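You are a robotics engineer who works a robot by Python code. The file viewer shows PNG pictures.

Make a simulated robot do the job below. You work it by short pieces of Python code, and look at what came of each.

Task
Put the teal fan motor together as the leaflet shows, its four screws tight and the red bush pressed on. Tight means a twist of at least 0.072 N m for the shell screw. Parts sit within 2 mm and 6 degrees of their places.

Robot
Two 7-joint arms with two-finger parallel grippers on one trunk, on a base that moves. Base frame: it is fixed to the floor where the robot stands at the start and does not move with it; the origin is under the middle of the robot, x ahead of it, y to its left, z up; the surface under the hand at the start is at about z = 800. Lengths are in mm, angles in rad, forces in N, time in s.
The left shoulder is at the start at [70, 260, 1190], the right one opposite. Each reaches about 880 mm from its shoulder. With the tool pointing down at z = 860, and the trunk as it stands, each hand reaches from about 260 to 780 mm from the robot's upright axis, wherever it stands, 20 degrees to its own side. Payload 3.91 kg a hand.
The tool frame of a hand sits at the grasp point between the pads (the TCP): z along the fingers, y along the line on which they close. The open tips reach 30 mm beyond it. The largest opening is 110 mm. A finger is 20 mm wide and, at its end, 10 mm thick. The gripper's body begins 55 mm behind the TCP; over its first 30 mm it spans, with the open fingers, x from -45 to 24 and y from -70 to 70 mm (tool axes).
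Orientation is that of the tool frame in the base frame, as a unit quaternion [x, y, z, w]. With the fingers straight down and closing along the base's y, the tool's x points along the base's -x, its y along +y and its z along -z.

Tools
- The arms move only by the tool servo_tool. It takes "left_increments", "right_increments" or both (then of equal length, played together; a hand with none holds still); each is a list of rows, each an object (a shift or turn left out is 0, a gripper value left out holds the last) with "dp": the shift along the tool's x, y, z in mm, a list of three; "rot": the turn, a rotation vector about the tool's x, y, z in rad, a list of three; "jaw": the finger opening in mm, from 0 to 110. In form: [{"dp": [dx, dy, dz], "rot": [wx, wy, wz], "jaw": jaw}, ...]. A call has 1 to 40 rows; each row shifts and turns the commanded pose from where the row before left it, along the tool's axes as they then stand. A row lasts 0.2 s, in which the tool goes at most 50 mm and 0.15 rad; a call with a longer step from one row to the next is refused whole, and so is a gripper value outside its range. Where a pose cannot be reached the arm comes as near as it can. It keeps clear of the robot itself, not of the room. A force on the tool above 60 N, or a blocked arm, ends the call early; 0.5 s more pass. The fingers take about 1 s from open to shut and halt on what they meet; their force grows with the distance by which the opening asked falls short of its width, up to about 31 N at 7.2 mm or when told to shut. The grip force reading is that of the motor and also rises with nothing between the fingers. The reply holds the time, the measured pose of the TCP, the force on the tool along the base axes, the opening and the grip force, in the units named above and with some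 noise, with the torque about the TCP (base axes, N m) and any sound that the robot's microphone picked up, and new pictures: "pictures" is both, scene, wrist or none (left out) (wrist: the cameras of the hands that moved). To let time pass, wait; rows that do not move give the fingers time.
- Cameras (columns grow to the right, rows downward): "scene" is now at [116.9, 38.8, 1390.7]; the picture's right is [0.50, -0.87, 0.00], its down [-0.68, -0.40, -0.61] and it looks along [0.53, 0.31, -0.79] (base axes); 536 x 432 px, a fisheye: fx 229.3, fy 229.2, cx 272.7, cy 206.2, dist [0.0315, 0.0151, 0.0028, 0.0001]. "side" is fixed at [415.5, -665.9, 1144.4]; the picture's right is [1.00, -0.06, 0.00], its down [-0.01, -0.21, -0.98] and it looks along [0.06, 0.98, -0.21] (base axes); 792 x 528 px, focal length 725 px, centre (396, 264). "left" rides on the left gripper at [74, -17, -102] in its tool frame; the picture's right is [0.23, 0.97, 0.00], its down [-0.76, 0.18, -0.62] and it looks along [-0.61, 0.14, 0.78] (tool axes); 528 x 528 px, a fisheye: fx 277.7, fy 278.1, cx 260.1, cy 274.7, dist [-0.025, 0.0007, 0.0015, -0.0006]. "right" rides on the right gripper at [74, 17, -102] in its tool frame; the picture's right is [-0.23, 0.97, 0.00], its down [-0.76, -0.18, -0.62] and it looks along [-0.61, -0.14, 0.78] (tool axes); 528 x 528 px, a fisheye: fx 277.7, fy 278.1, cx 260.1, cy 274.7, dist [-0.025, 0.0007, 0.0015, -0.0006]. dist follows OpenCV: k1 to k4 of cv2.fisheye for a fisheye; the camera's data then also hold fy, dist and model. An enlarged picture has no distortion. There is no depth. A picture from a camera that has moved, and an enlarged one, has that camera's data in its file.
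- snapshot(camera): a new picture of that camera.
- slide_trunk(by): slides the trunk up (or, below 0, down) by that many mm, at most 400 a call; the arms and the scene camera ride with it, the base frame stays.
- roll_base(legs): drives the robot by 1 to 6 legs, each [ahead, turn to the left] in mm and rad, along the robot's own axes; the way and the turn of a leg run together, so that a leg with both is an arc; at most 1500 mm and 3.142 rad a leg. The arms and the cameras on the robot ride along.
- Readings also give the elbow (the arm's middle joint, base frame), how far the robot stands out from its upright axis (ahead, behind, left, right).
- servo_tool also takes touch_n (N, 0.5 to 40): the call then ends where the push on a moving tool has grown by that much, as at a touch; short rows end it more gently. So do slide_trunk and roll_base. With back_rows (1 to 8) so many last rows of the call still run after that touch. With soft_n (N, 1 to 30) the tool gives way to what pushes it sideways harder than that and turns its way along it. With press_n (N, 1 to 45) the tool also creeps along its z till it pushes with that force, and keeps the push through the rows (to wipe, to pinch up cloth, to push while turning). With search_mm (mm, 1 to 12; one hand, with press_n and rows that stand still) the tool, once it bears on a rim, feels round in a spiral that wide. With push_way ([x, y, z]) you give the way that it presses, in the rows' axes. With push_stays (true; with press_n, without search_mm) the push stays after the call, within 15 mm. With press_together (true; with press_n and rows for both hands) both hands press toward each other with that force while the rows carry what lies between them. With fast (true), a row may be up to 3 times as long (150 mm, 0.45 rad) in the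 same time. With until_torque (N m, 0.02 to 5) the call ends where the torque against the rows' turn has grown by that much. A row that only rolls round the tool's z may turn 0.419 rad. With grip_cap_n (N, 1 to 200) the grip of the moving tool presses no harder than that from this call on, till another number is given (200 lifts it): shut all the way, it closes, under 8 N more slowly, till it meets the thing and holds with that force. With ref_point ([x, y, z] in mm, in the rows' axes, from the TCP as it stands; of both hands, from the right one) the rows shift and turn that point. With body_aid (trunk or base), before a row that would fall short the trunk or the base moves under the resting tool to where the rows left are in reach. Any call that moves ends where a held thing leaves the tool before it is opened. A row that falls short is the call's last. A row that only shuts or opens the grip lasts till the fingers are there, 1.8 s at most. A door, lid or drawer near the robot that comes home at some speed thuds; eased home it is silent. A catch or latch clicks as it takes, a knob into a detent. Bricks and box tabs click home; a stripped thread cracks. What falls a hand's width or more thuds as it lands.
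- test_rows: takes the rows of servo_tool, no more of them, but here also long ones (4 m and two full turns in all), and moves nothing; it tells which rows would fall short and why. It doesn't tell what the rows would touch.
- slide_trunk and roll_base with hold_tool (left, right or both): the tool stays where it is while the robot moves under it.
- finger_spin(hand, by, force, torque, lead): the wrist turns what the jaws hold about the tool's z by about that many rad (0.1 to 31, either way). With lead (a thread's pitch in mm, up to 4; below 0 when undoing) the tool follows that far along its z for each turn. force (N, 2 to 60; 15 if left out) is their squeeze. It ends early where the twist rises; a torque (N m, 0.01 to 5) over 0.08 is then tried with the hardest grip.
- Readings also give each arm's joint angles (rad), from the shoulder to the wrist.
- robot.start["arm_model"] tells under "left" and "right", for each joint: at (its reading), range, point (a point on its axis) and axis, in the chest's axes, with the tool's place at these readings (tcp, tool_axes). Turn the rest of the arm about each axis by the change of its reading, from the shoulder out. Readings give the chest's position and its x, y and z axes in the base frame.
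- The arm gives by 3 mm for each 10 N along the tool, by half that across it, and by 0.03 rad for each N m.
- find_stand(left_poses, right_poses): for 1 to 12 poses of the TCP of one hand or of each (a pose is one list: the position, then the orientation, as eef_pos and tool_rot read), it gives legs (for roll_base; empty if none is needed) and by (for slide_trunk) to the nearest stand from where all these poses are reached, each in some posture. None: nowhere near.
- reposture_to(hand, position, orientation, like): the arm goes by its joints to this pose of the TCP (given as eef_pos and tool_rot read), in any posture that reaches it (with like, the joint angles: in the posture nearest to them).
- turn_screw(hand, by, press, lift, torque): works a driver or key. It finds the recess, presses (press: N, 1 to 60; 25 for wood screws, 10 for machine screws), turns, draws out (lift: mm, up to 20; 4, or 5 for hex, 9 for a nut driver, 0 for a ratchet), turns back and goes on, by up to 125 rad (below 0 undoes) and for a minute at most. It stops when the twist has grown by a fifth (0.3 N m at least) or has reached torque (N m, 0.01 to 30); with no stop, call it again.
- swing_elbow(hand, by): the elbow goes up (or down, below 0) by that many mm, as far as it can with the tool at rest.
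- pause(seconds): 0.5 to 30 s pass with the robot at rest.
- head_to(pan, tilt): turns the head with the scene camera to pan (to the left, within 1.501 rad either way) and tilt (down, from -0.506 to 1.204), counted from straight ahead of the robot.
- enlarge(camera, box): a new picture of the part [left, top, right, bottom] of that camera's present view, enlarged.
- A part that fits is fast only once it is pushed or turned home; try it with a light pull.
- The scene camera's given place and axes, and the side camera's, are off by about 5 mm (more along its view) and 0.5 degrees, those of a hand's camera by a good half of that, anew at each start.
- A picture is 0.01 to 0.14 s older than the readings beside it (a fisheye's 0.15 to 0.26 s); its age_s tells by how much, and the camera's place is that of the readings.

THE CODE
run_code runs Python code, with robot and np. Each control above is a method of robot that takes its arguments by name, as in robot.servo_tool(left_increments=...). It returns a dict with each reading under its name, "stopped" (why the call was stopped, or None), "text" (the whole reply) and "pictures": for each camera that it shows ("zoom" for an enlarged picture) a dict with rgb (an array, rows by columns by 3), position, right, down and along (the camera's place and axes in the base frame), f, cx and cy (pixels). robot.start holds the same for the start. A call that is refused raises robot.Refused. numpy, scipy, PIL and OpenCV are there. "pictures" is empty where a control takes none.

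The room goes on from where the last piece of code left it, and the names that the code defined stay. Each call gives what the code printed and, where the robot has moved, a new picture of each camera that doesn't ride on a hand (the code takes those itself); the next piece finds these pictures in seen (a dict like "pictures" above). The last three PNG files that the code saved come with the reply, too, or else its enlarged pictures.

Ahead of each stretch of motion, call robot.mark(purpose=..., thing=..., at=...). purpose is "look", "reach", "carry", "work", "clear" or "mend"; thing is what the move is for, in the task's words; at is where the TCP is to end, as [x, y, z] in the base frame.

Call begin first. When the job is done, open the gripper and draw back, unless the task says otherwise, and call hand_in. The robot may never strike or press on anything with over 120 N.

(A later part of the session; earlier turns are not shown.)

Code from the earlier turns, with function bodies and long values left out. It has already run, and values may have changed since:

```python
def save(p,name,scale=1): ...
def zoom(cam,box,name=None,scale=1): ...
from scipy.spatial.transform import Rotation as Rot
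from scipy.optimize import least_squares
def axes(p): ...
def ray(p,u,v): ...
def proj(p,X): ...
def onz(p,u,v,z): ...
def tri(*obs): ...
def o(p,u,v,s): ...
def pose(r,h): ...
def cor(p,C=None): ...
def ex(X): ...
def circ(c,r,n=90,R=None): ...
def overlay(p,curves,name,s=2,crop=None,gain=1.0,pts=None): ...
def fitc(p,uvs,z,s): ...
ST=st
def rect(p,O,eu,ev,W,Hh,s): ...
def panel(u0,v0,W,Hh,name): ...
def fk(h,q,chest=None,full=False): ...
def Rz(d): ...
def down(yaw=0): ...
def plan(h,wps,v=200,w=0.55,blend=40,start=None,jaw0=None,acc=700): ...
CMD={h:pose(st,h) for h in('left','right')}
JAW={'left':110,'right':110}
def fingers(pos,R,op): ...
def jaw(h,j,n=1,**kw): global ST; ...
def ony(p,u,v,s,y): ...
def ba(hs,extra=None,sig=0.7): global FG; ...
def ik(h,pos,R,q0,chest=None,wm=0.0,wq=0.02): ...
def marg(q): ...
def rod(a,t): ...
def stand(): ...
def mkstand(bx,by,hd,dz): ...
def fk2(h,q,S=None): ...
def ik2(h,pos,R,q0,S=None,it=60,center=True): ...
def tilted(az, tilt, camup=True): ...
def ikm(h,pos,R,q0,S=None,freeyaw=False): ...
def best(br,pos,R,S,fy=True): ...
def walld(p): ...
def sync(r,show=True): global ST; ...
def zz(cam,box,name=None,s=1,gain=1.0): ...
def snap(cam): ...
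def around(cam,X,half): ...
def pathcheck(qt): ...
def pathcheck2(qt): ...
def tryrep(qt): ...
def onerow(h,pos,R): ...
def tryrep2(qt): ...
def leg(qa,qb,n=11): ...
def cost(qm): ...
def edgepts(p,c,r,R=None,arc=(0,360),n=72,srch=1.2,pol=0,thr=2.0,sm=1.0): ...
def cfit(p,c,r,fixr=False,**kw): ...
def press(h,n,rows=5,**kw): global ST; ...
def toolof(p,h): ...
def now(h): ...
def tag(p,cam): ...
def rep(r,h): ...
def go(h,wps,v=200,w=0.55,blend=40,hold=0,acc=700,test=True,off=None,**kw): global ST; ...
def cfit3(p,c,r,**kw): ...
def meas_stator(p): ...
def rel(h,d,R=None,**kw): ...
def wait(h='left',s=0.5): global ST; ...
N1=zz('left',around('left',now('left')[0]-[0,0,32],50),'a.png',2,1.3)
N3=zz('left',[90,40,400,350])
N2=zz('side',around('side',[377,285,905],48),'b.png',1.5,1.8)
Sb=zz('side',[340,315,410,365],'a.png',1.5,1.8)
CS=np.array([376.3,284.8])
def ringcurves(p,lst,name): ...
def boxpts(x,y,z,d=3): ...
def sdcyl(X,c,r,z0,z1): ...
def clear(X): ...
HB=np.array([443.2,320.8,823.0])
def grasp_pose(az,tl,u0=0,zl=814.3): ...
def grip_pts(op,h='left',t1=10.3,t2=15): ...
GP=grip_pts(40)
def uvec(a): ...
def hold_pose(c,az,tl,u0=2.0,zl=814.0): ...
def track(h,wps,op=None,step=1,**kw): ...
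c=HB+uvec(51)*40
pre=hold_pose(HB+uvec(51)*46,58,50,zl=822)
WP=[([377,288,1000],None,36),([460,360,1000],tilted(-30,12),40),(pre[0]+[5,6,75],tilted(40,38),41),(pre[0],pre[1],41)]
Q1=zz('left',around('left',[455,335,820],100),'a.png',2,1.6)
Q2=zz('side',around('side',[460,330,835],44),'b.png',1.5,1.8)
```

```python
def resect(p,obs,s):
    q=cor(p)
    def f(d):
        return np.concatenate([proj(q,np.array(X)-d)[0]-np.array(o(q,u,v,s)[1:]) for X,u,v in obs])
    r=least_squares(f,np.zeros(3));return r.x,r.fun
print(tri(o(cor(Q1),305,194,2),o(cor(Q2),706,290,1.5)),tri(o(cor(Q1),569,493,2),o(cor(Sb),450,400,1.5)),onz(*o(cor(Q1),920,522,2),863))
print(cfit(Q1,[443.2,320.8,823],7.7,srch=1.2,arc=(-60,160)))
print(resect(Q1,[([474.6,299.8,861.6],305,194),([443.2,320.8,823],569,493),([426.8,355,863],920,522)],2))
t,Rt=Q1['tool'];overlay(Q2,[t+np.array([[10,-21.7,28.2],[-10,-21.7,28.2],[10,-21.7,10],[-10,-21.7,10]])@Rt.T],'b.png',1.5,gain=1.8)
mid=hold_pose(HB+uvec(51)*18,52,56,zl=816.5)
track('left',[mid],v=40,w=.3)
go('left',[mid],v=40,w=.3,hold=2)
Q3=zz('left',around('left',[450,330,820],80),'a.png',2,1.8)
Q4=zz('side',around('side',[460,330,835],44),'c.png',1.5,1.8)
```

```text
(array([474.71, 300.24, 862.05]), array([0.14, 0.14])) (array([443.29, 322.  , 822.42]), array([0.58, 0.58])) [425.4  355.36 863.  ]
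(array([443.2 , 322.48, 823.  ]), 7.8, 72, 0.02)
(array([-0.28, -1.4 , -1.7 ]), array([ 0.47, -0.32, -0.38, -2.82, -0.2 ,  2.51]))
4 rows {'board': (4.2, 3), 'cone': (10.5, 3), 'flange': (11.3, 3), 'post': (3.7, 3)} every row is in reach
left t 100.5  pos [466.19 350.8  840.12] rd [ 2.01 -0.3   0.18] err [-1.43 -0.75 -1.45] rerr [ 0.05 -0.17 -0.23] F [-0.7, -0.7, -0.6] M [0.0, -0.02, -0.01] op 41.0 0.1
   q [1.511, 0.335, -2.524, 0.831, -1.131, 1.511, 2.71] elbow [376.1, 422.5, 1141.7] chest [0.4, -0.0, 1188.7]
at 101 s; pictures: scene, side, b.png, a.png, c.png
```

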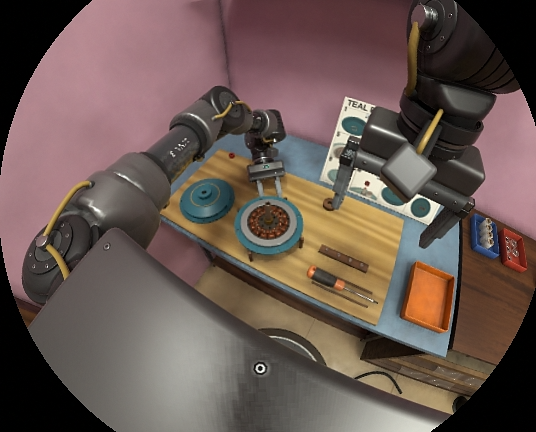

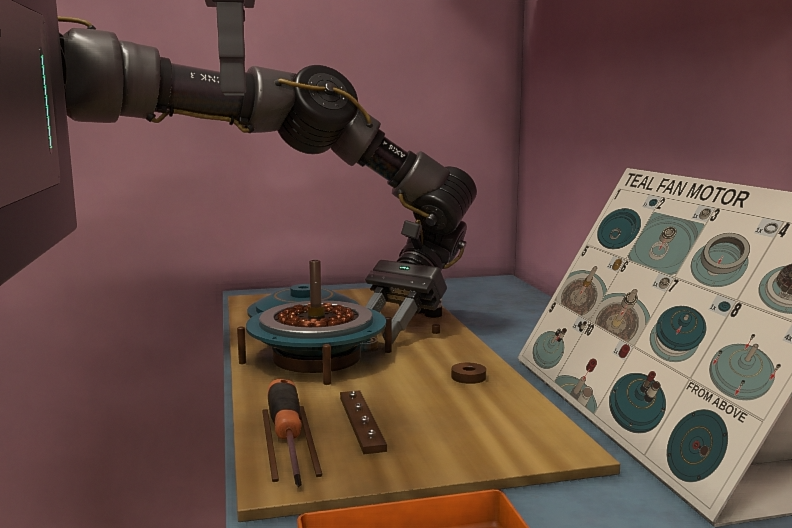

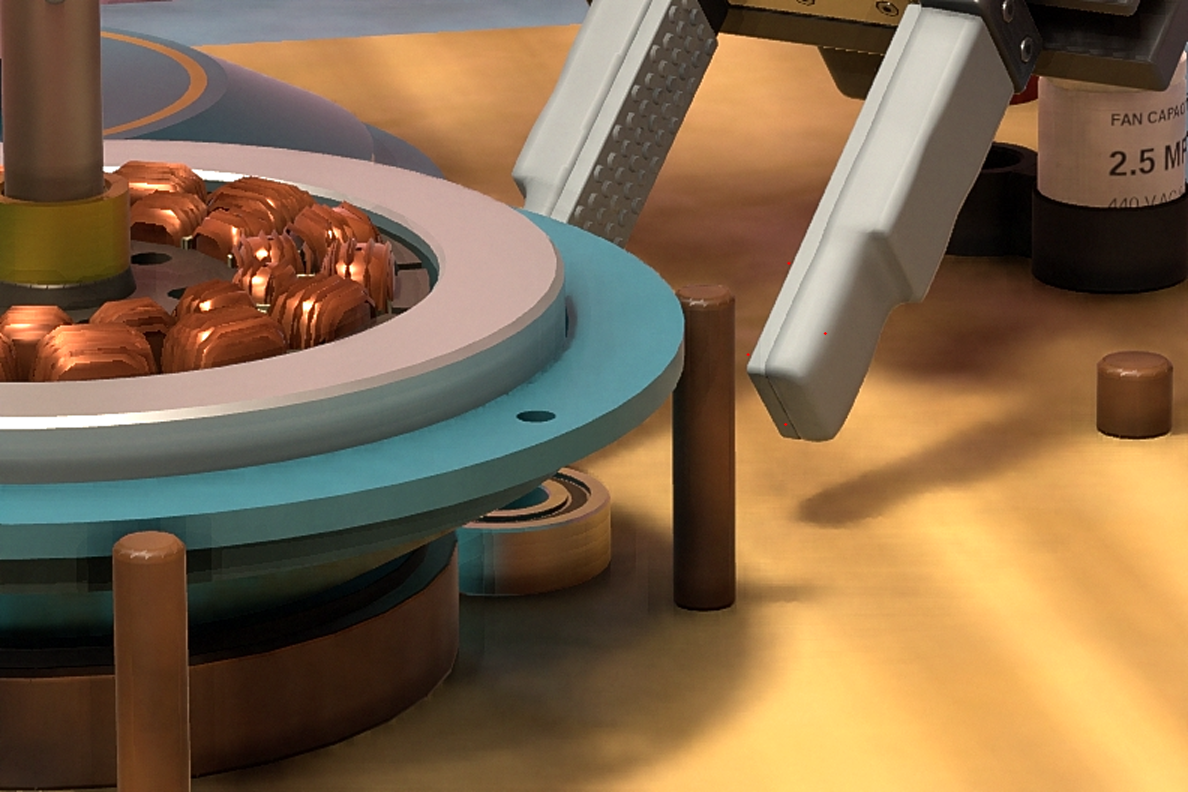

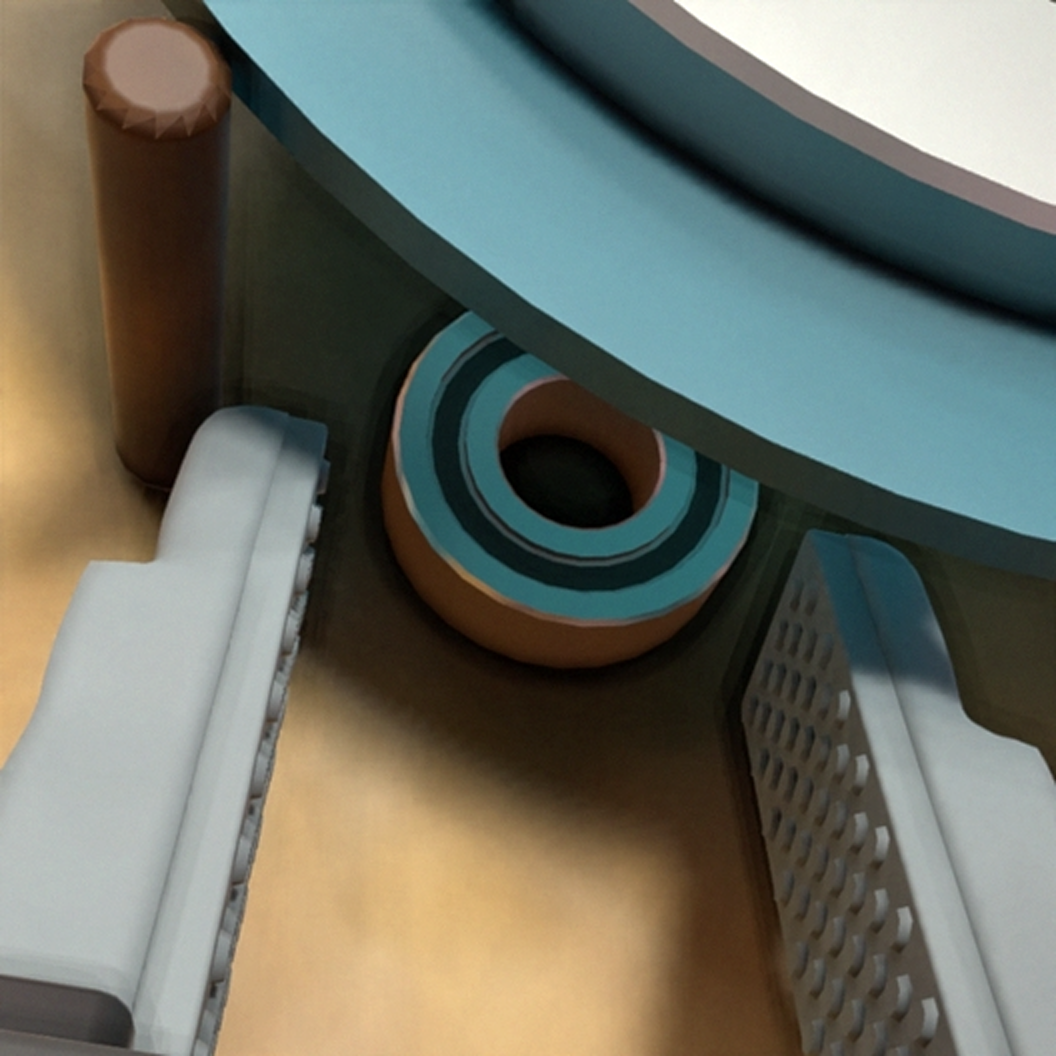

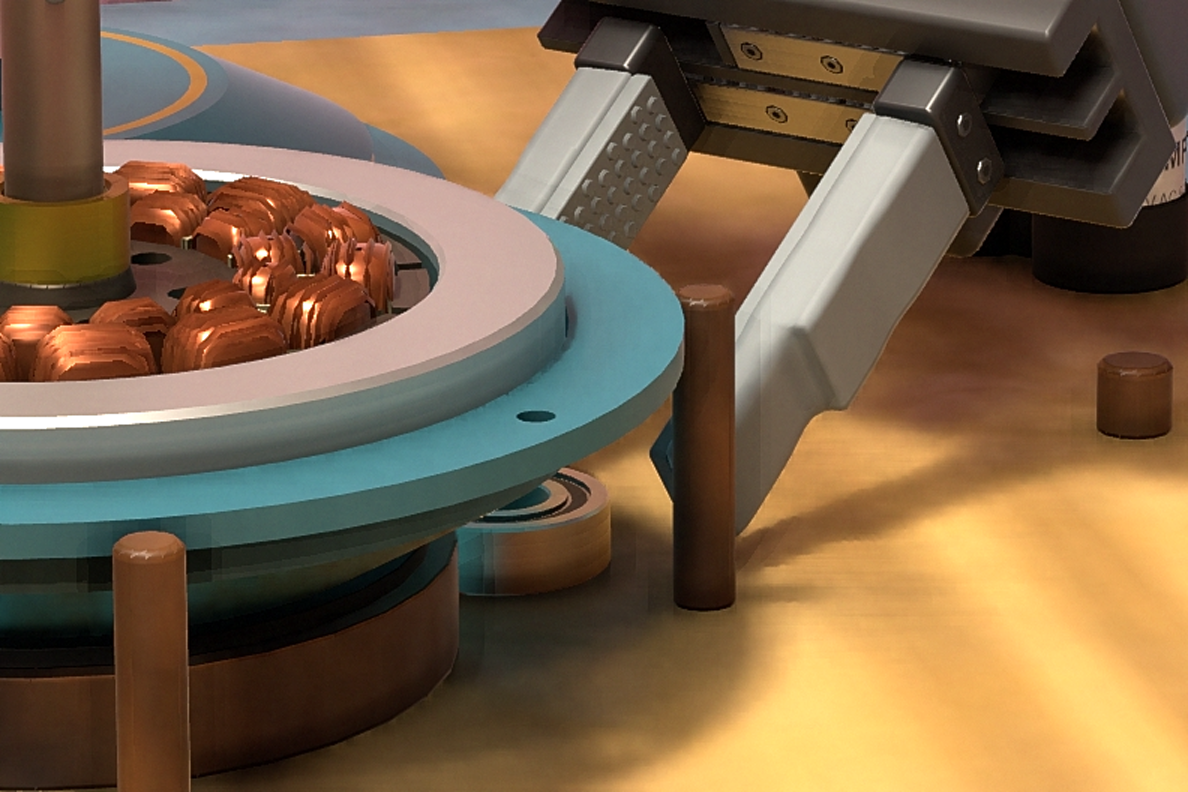

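```python
t,Rt=Q3['tool']
Pp=tri(o(cor(Q3),157,68,2),o(cor(Q4),706,290,1.5));print('post',Pp)
cb=cfit(Q3,[443.2,322,822.8],7.8,srch=1.2,arc=(-60,160));print('brg',cb)
print('finger corner',tri(o(cor(Q3),326,425,2),o(cor(Q4),649,452,1.5)),t+Rt@[9.85,-21.7,28.1])
print('in tool: brg',Rt.T@(cb[0]-t),'post',Rt.T@(onz(*o(cor(Q3),157,68,2),861.8)-t))
Lc=t+Rt@[-10,0,30];print('low edge',Lc,'along to bearing',(Lc-cb[0])@uvec(52))
print(resect(Q3,[([474.6,299.8,861.8],157,68),([443.2,321.3,822.8],582,452)],2))
```

```text
post (array([473.59, 300.41, 862.35]), array([1.31, 1.31]))
brg (array([442.56, 321.31, 822.8 ]), 9.59, 62, 0.23)
finger corner (array([465.54, 314.32, 831.96]), array([1.13, 1.13])) [465.44 314.76 832.53]
in tool: brg [ 6.88  0.34 41.  ] post [ 38.32 -36.1   17.98]
low edge [454.34 335.68 815.  ] along to bearing 18.57691182188481
(array([ 1.67, -1.85, -2.17]), array([-0.5 ,  0.56,  0.7 , -0.79]))
at 101 s; pictures: none, as the robot has not moved
```

```python
p=now('left')[0]
go('left',[(p-uvec(52)*16+Rt[:,1]*0.7+[0,0,.2],None)],v=15,touch_n=4,hold=2)
Q3=zz('left',around('left',[450,330,820],80),'a.png',2,1.8)
Q4=zz('side',around('side',[460,330,835],44),'c.png',1.5,1.8)
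```

```text
left t 102.3  pos [457.49 339.96 839.92] rd [ 1.31 -0.06  0.18] err [ 1.7   1.34 -0.39] rerr [ 0.05 -0.16 -0.18] F [-0.1, 0.3, 0.4] M [0.01, -0.03, 0.01] op 41.0 0.2
   q [1.506, 0.377, -2.391, 0.895, -1.229, 1.393, 2.688] elbow [370.6, 435.8, 1144.2] chest [0.3, 0.4, 1188.7]
at 102 s; pictures: scene, side, a.png, c.png
```

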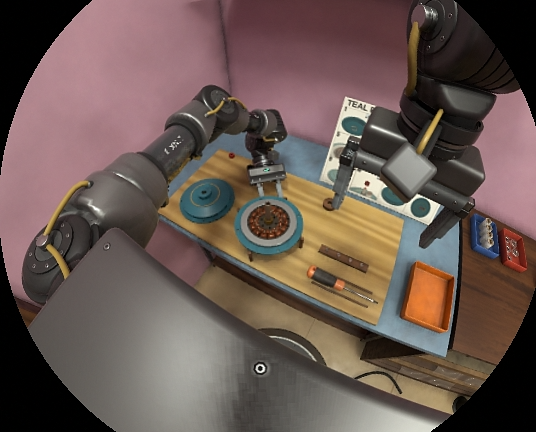

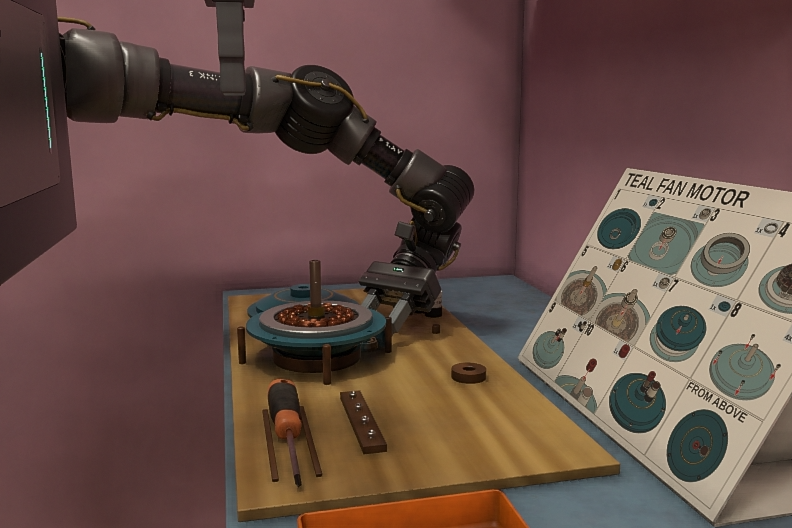

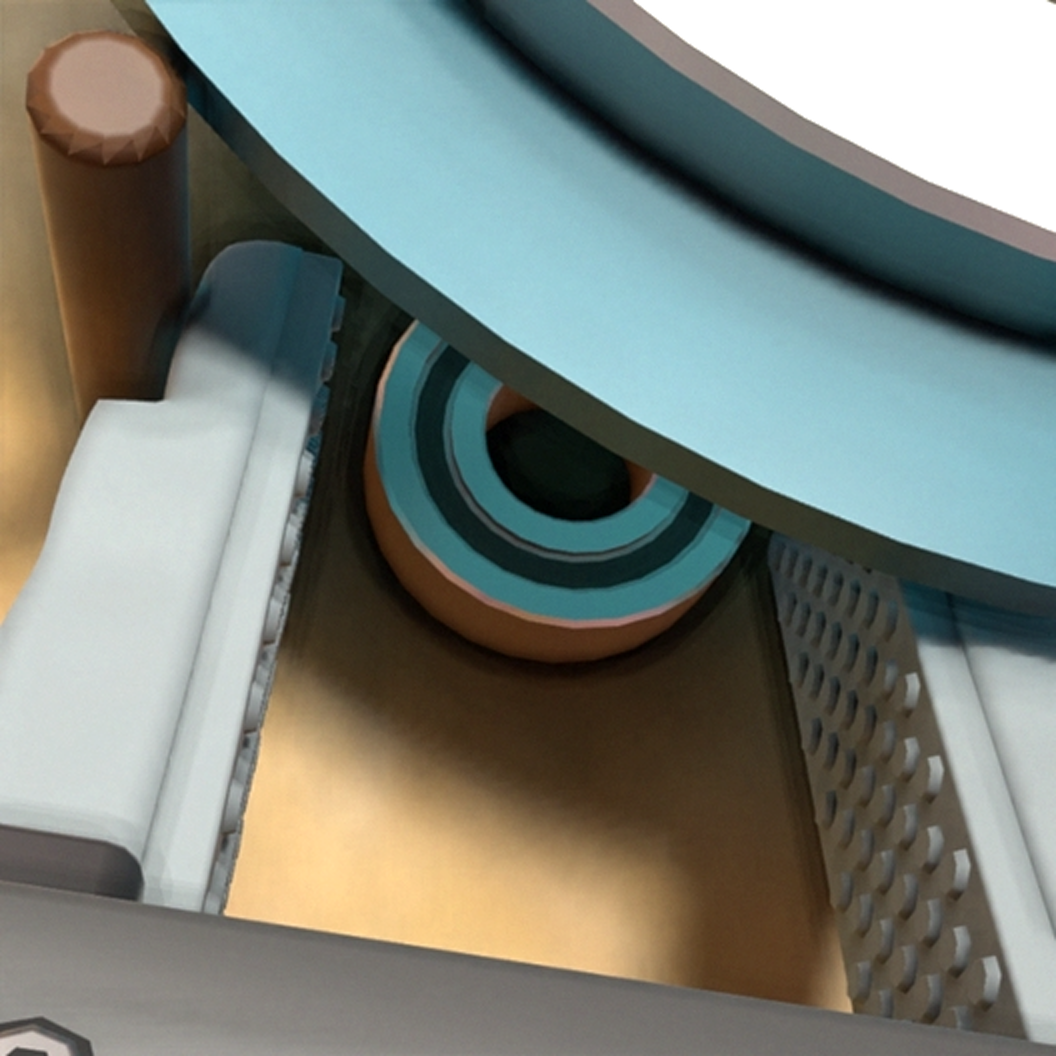

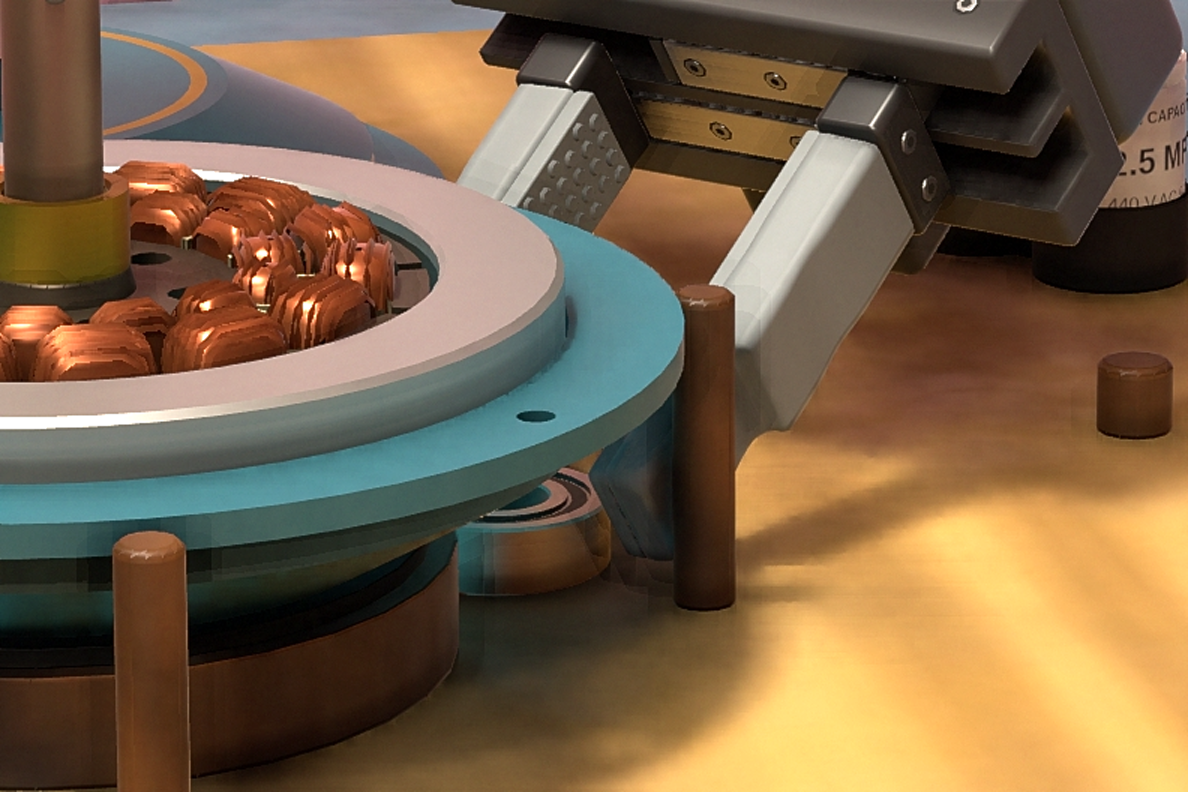

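```python
t,Rt=Q3['tool']
c=fitc(Q3,[(487,440),(510,492),(578,520),(640,495),(495,400)],822.8,2);print(c);cb=np.r_[c[0],822.8]
print('top centre in tool',Rt.T@(cb-t),'bottom',Rt.T@(cb-[0,0,10.5]-t))
Lc=t+Rt@[-10,0,30];print(Lc,(Lc-cb)@uvec(52))
print(tri(o(cor(Q3),340,262,2),o(cor(Q4),589,474,1.5)),t+Rt@[9.85,-21.7,28.1])
print(resect(Q3,[([474.6,299.8,861.8],105,85),([443.2,321.3,822.8],576,437)],2))
```

```text
(array([442.56, 323.27]), np.float64(7.685106774675954), np.float64(0.09434650961482127))
top centre in tool [-1.63  1.45 28.11] bottom [-10.32   1.46  34.  ]
[445.64 324.83 814.81] 3.1311558725519175
(array([456.29, 303.59, 831.8 ]), array([0.44, 0.44])) [456.77 303.91 832.34]
(array([ 0.28, -2.47, -2.21]), array([-0.32,  0.43,  0.45, -0.61]))
at 102 s; pictures: none, as the robot has not moved
```

```python
p=now('left')[0]
go('left',[(p-uvec(52)*1.6+Rt[:,1]*0.5,None)],v=15,touch_n=4)
jaw('left',0,n=2)
Q3=zz('left',around('left',[450,330,820],80),'a.png',1.5,1.8)
c0=now('left')
cbr=HB.copy()
W2=[(c0[0]+uvec(52)*16+[0,0,1.5],None)]
for d,az,tl in[(30,57,55),(50,63,50)]:
    W2.append(hold_pose(HB+[0,1,0]+uvec(52)*d,az,tl,u0=1.5,zl=815.7))
JAW['left']=34;track('left',W2,v=45,w=.3,blend=6);JAW['left']=0
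```

```text
left t 102.9  pos [455.58 338.88 840.42] rd [ 0.72 -0.38  2.18] err [-0.53 -0.13  0.5 ] rerr [ 0.05 -0.16 -0.21] F [-0.1, 0.4, 0.0] M [-0.01, 0.0, -0.03] op 41.0 0.0
   q [1.506, 0.384, -2.372, 0.908, -1.243, 1.375, 2.686] elbow [367.8, 437.6, 1145.8] chest [0.2, 0.4, 1188.7]
left t 103.6  pos [455.88 339.22 840.32] rd [ 0.62 -0.42  2.18] err [-0.24  0.2   0.4 ] rerr [ 0.06 -0.16 -0.21] F [0.9, -0.1, -0.1] M [0.04, 0.02, 0.03] op 33.4 31.1
   q [1.506, 0.384, -2.375, 0.906, -1.241, 1.377, 2.686] elbow [367.8, 437.6, 1145.8] chest [0.3, 0.3, 1188.7]
6 rows {'board': (3.3, 4), 'stand': (10.5, 0), 'cone': (5.8, 0), 'flange': (6.2, 0), 'ring': (18.7, 0), 'post': (6.5, 0), 'cap': (17.8, 5)} every row is in reach
at 104 s; pictures: scene, side, a.png
```

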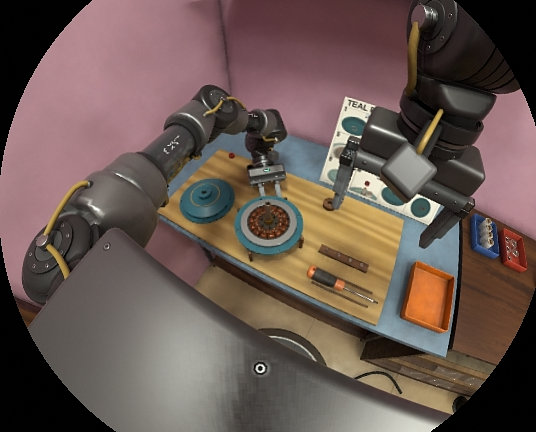

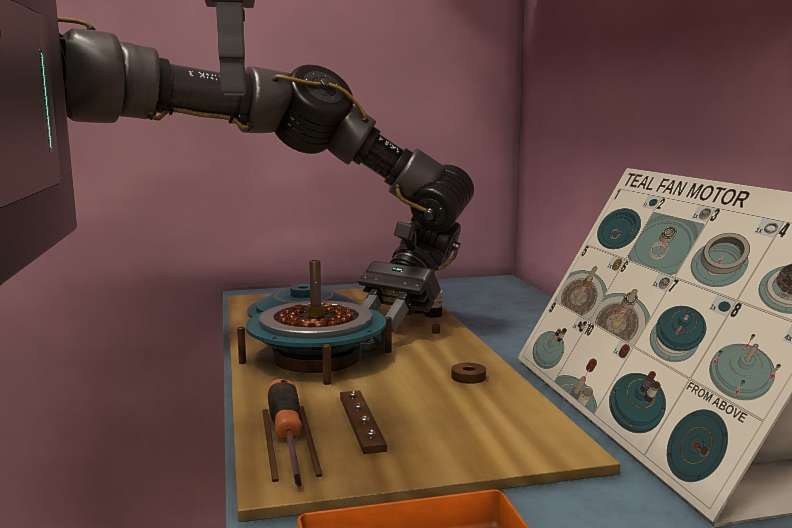

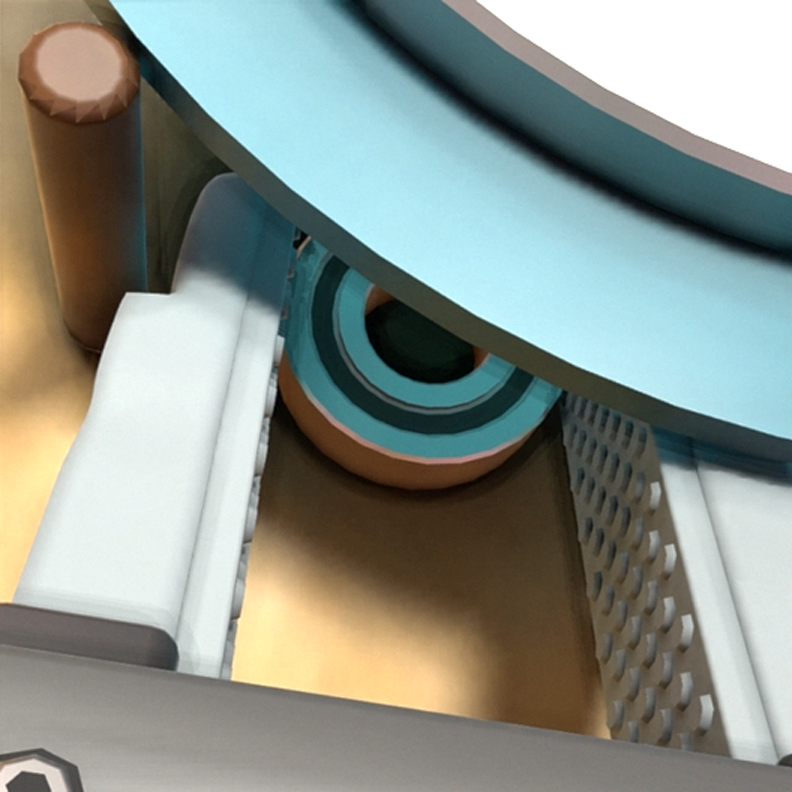

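```python
W2=[(c0[0]+uvec(52)*16+[0,0,1.5],None)]
for d,az,tl,zl in[(30,57,55,816.6),(51,63,50.5,817.2)]:
    W2.append(hold_pose(HB+[0,1,0]+uvec(52)*d,az,tl,u0=1.5,zl=zl))
robot.mark(purpose='carry',thing='upper bearing: draw it out from under the shell',at=list(map(float,W2[-1][0])))
go('left',W2,v=40,w=.3,blend=6,hold=2)
Q3=zz('left',around('left',[475,362,820],80),'a.png',1.5,1.5)
Q4=zz('side',around('side',[475,360,835],44),'c.png',1.5,1.8)
```

```text
left t 105.6  pos [483.96 374.83 846.71] rd [ 0.14  1.97 -0.61] err [ 1.06 -3.45  2.71] rerr [-0.05  0.03 -0.09] F [-0.2, 0.3, 0.1] M [0.02, 0.01, -0.02] op 33.4 31.2
   q [1.487, 0.468, -2.238, 0.806, -1.286, 1.267, 2.765] elbow [355.7, 462.0, 1143.8] chest [0.1, 0.8, 1191.0]
at 106 s; pictures: scene, side, a.png, c.png
```

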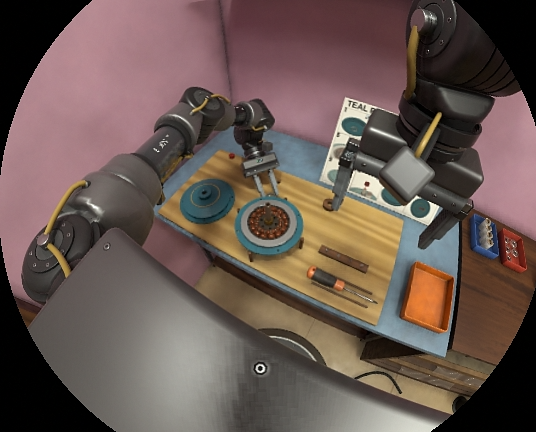

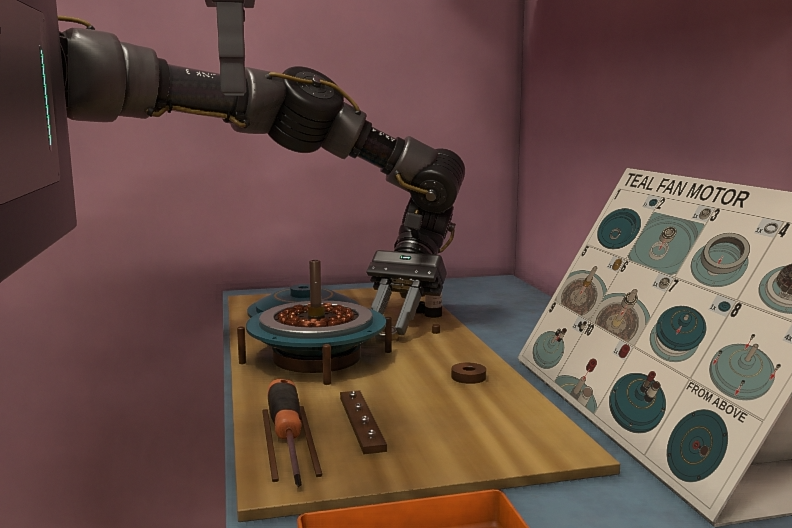

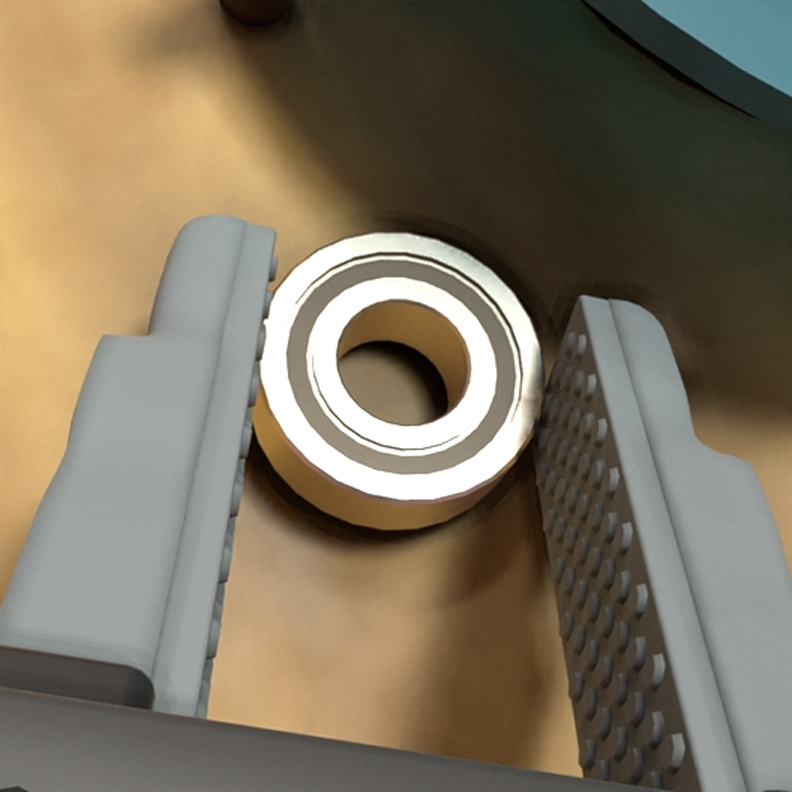

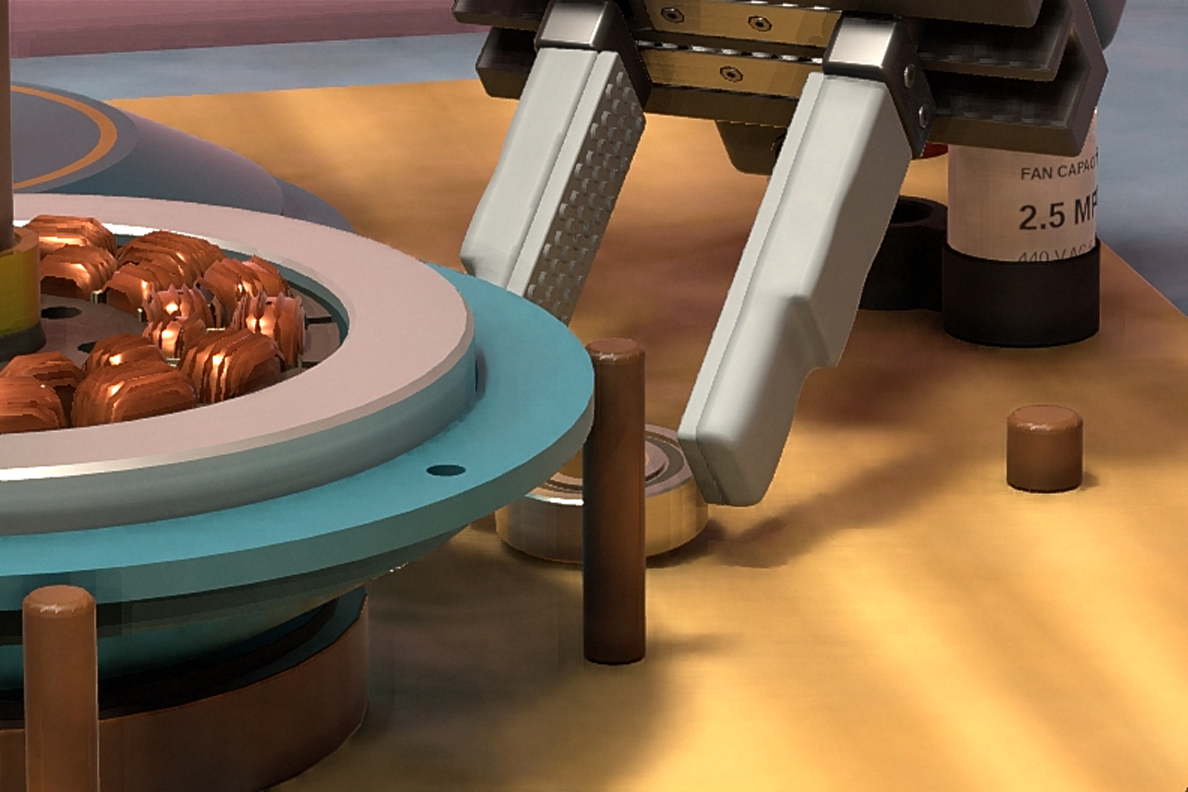

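```python
rel('left',[0,0,-2],v=12,touch_n=3)
jaw('left',46,n=2)
Q3=zz('left',around('left',[475,362,820],80),'a.png',1.5,1.5)
cb=cfit(Q3,[475,360,823.3],11.5,srch=2.5,pol=-1);print(cb);cb=cb[0]
for yaw in(25,15,5,-5):
    R=down(yaw);pos=np.array([cb[0],cb[1],845]);print(yaw,{k:v for k,v in clear(pos+grip_pts(44)@R.T).items() if v<20},ikm('left',pos,R,np.array([1.7,.6,-2.2,1.6,-1.1,.2,2.]))[0])
```

```text
left t 106.1  pos [483.69 375.87 845.29] rd [1.91 0.13 0.11] err [-0.28  1.03  0.57] rerr [-0.11 -0.06 -0.03] F [-0.6, 0.4, 0.6] M [-0.02, 0.02, 0.03] op 33.4 30.5
   q [1.485, 0.464, -2.244, 0.803, -1.281, 1.274, 2.765] elbow [357.4, 461.0, 1142.2] chest [0.0, 0.9, 1191.0]
left t 106.9  pos [483.83 375.97 845.18] rd [1.87 0.13 0.02] err [-0.14  1.13  0.46] rerr [-0.12 -0.08 -0.05] F [0.1, 0.6, -0.2] M [-0.04, 0.01, 0.01] op 45.7 0.1
   q [1.485, 0.463, -2.246, 0.801, -1.279, 1.276, 2.765] elbow [357.4, 461.0, 1142.2] chest [-0.1, 1.0, 1191.0]
(array([474.58, 359.06, 823.3 ]), 11.52, 72, 0.02)
25 {'board': 2.7, 'flange': 15.5, 'shaft': 11.2, 'post': 17.0} [ 1.59  0.65 -1.91  1.72 -1.24 -0.03  2.92]
15 {'board': 2.7, 'flange': 9.6, 'shaft': 9.1, 'post': 15.6} [ 1.67  0.63 -2.05  1.73 -1.14  0.01  2.78]
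5 {'board': 2.7, 'cone': 18.1, 'flange': 3.6, 'post': 16.9} [ 1.7   0.61 -2.11  1.74 -1.09  0.03  2.62]
-5 {'board': 2.7, 'cone': 12.9, 'flange': -1.6, 'ring': 16.9, 'post': 16.9} [ 1.71  0.61 -2.13  1.74 -1.08  0.04  2.45]
at 107 s; pictures: scene, side, a.png
```

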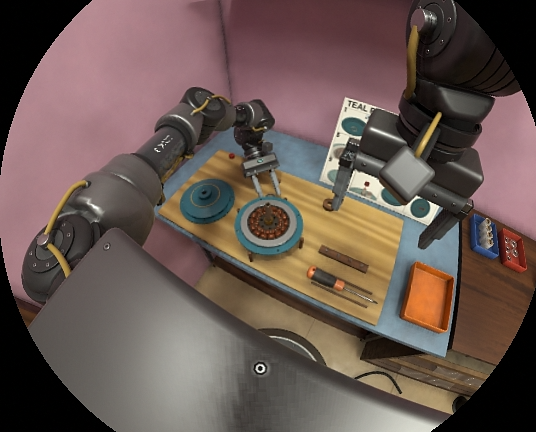

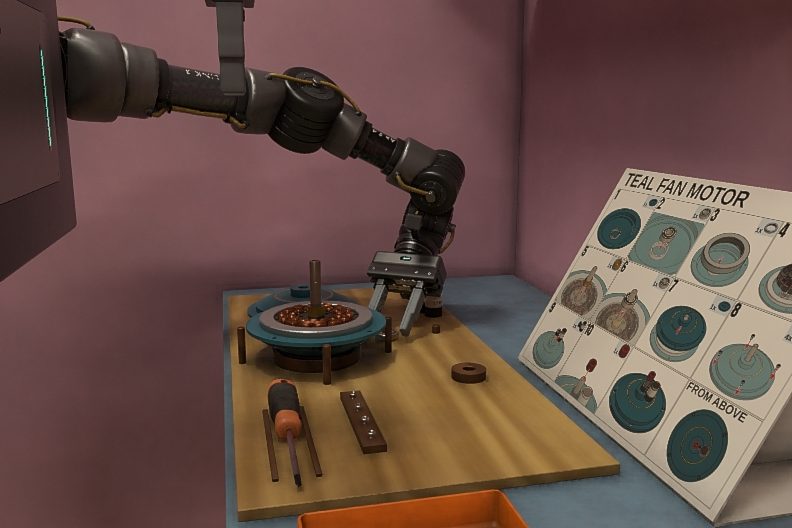

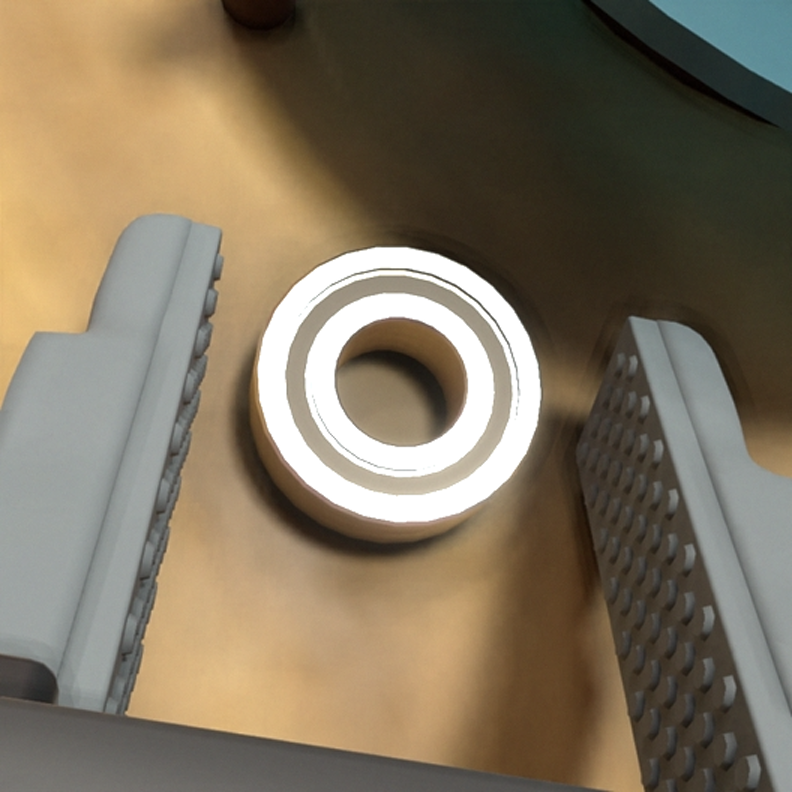

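```python
def tipat(c,R,dz): return np.array([c[0],c[1],dz])-R@[0,0,30],R
W3=[tipat(cb,tilted(40,25),824)+(46,),tipat(cb,down(17),824)+(46,),([cb[0],cb[1],847],down(17),46)]
track('left',W3,v=100,w=.6,blend=8)
robot.mark(purpose='reach',thing='upper bearing',at=[float(cb[0]),float(cb[1]),845])
go('left',W3,v=100,w=.6,blend=8,hold=2)
Q3=zz('left',around('left',[475,360,820],80),'a.png',1.5,1.2)
Q4=zz('side',around('side',[475,360,835],44),'c.png',1.5,1.8)
t,Rt=Q3['tool'];c=cfit3(Q3,[cb[0],cb[1],823.3],11.5,srch=2.5,pol=-1);print(c,Rt.T@(c[0]-t))
```

```text
11 rows {'board': (4.7, 10), 'flange': (10.8, 10), 'post': (14.7, 10), 'shaft': (8.0, 10)} every row is in reach
left t 109.8  pos [474.09 360.09 843.73] rd [-0.49 -0.39  0.87] err [-0.49  1.02 -3.27] rerr [ 0.18 -0.01  0.01] F [0.2, 0.2, -0.8] M [0.02, 0.01, 0.0] op 45.7 0.0
   q [1.655, 0.634, -2.035, 1.728, -1.154, 0.002, 2.808] elbow [323.1, 510.1, 1206.1] chest [0.6, 0.5, 1194.1]
(array([474.64, 359.89, 822.44]), 60, 0.02) [-0.44 -0.42 21.28]
at 110 s; pictures: scene, side, a.png, c.png
```

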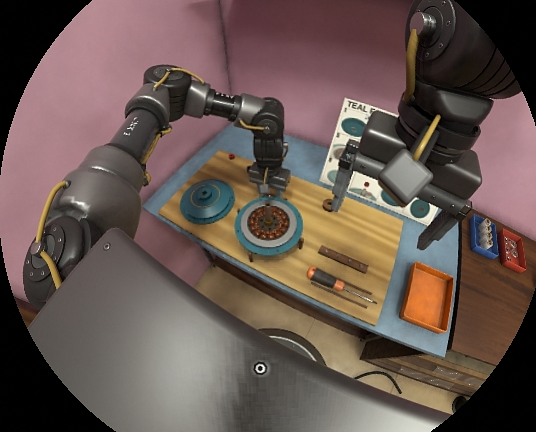

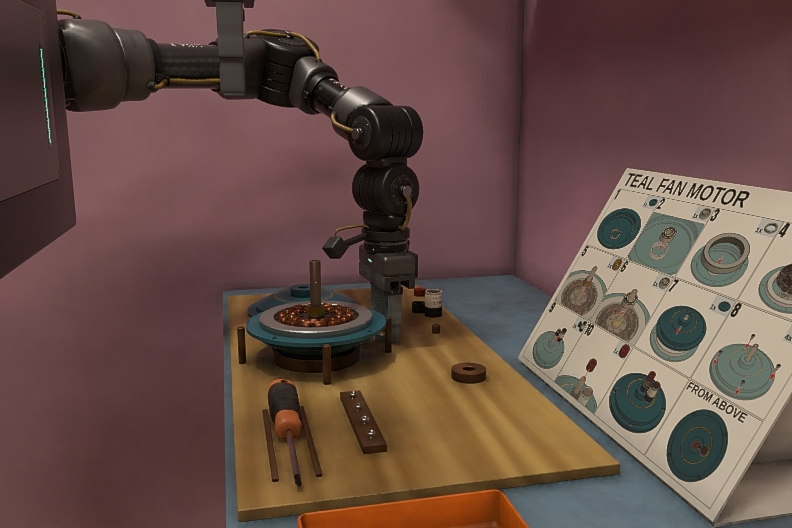

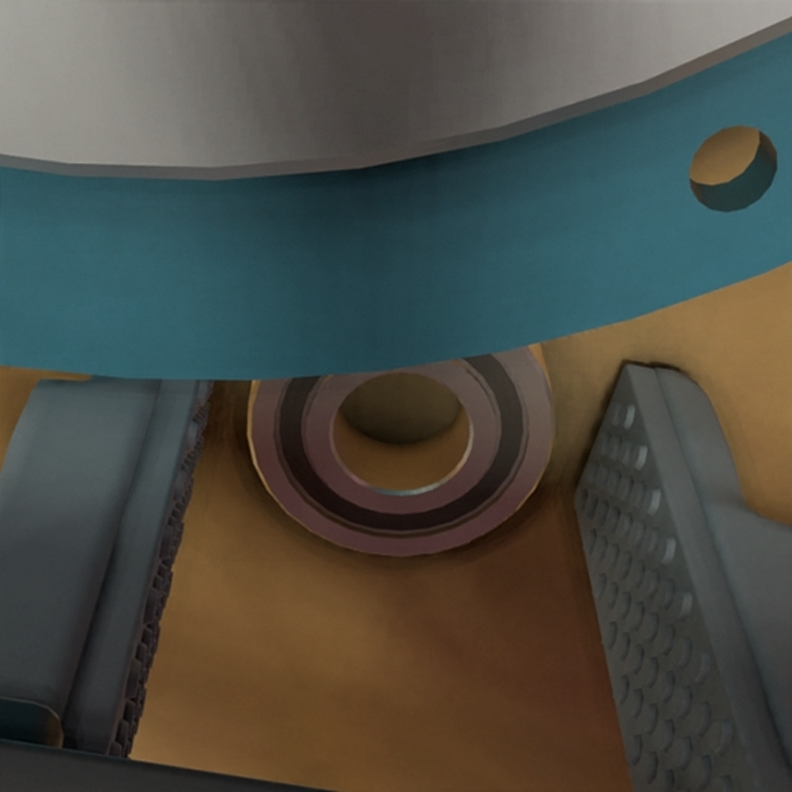

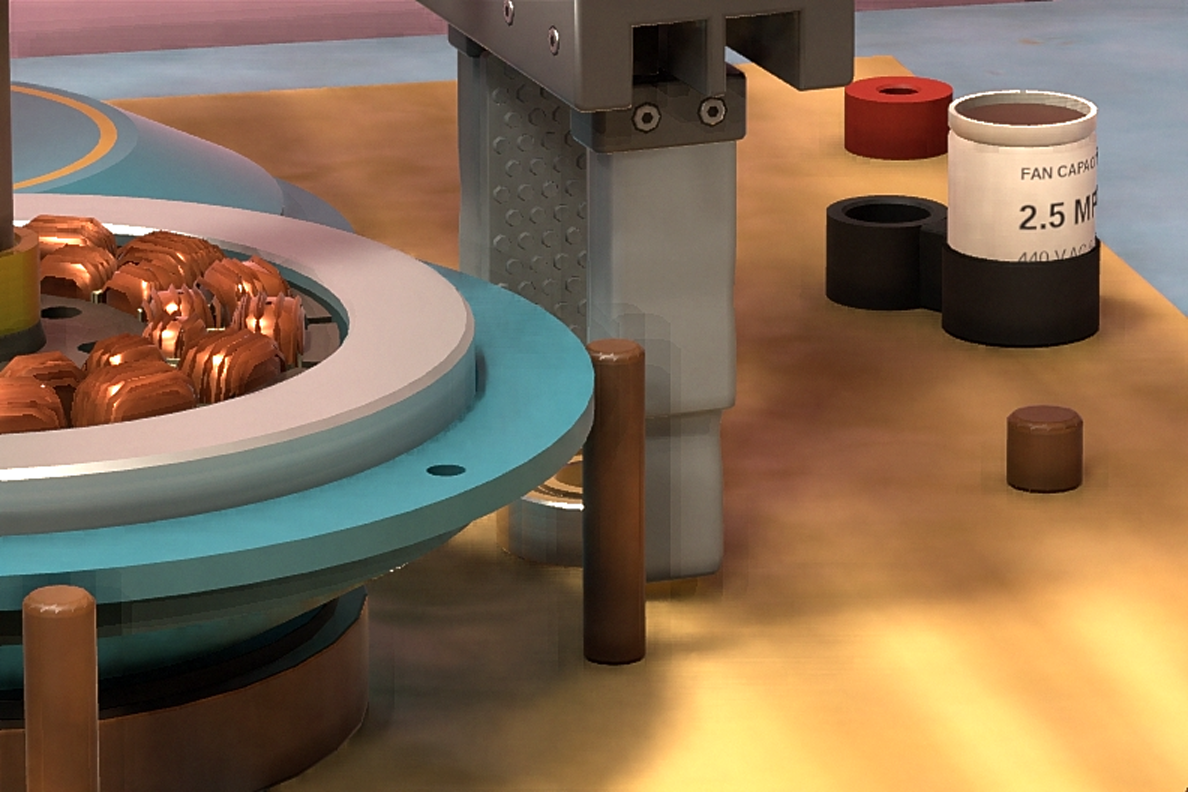

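```python
jaw('left',0)
p=now('left')[0]
W4=[(p+[5,4,85],None),([455,345,1012],down(-15)),([377,285.5,1012],down(-90)),([377,285.5,987],down(-90))]
robot.mark(purpose='carry',thing='upper bearing',at=[377,285,917])
go('left',W4,v=170,w=.7,blend=30,hold=2)
def over_shaft():
    global N1,N2,N3
    N1=zz('left',around('left',now('left')[0]-[0,0,32],55),'a.png',2,1.2)
    N2=zz('side',around('side',[377,285,945],44),'b.png',1.5,1.8)
    N3=zz('left',[90,40,400,350]);return cfit3(N3,[377,286,863],94.5,srch=2.5,arc=(-10,190))[0]
sh=over_shaft();t=N1['tool'][0]
c=cfit3(N1,[t[0],t[1]-.5,t[2]-21.3],11.5,srch=1.5,pol=-1);print(sh,c,c[0]-sh)
```

```text
left t 110.6  pos [474.42 360.32 843.45] rd [-0.52 -0.42  0.85] err [-0.16  1.25 -3.55] rerr [0.14 0.03 0.01] F [0.1, -0.4, 1.3] M [-0.02, -0.01, 0.02] op 33.8 31.0
   q [1.655, 0.634, -2.035, 1.726, -1.154, 0.003, 2.806] elbow [323.1, 510.1, 1206.1] chest [0.8, 0.5, 1194.1]
left t 114.9  pos [377.89 285.65 986.77] rd [-0.19 -1.05 -0.77] err [ 0.89  0.15 -0.23] rerr [ 0.12 -0.08  0.11] F [-1.0, 0.5, -0.7] M [-0.02, 0.01, 0.03] op 33.8 31.2
   q [2.054, 0.595, -2.016, 2.293, -1.192, 0.192, 1.51] elbow [302.7, 494.7, 1332.8] chest [-0.8, -0.7, 1190.8]
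[376.83 286.38 864.02] (array([379.42, 281.69, 960.56]), 72, 0.06) [ 2.59 -4.69 96.54]
at 115 s; pictures: scene, side, a.png, b.png
```

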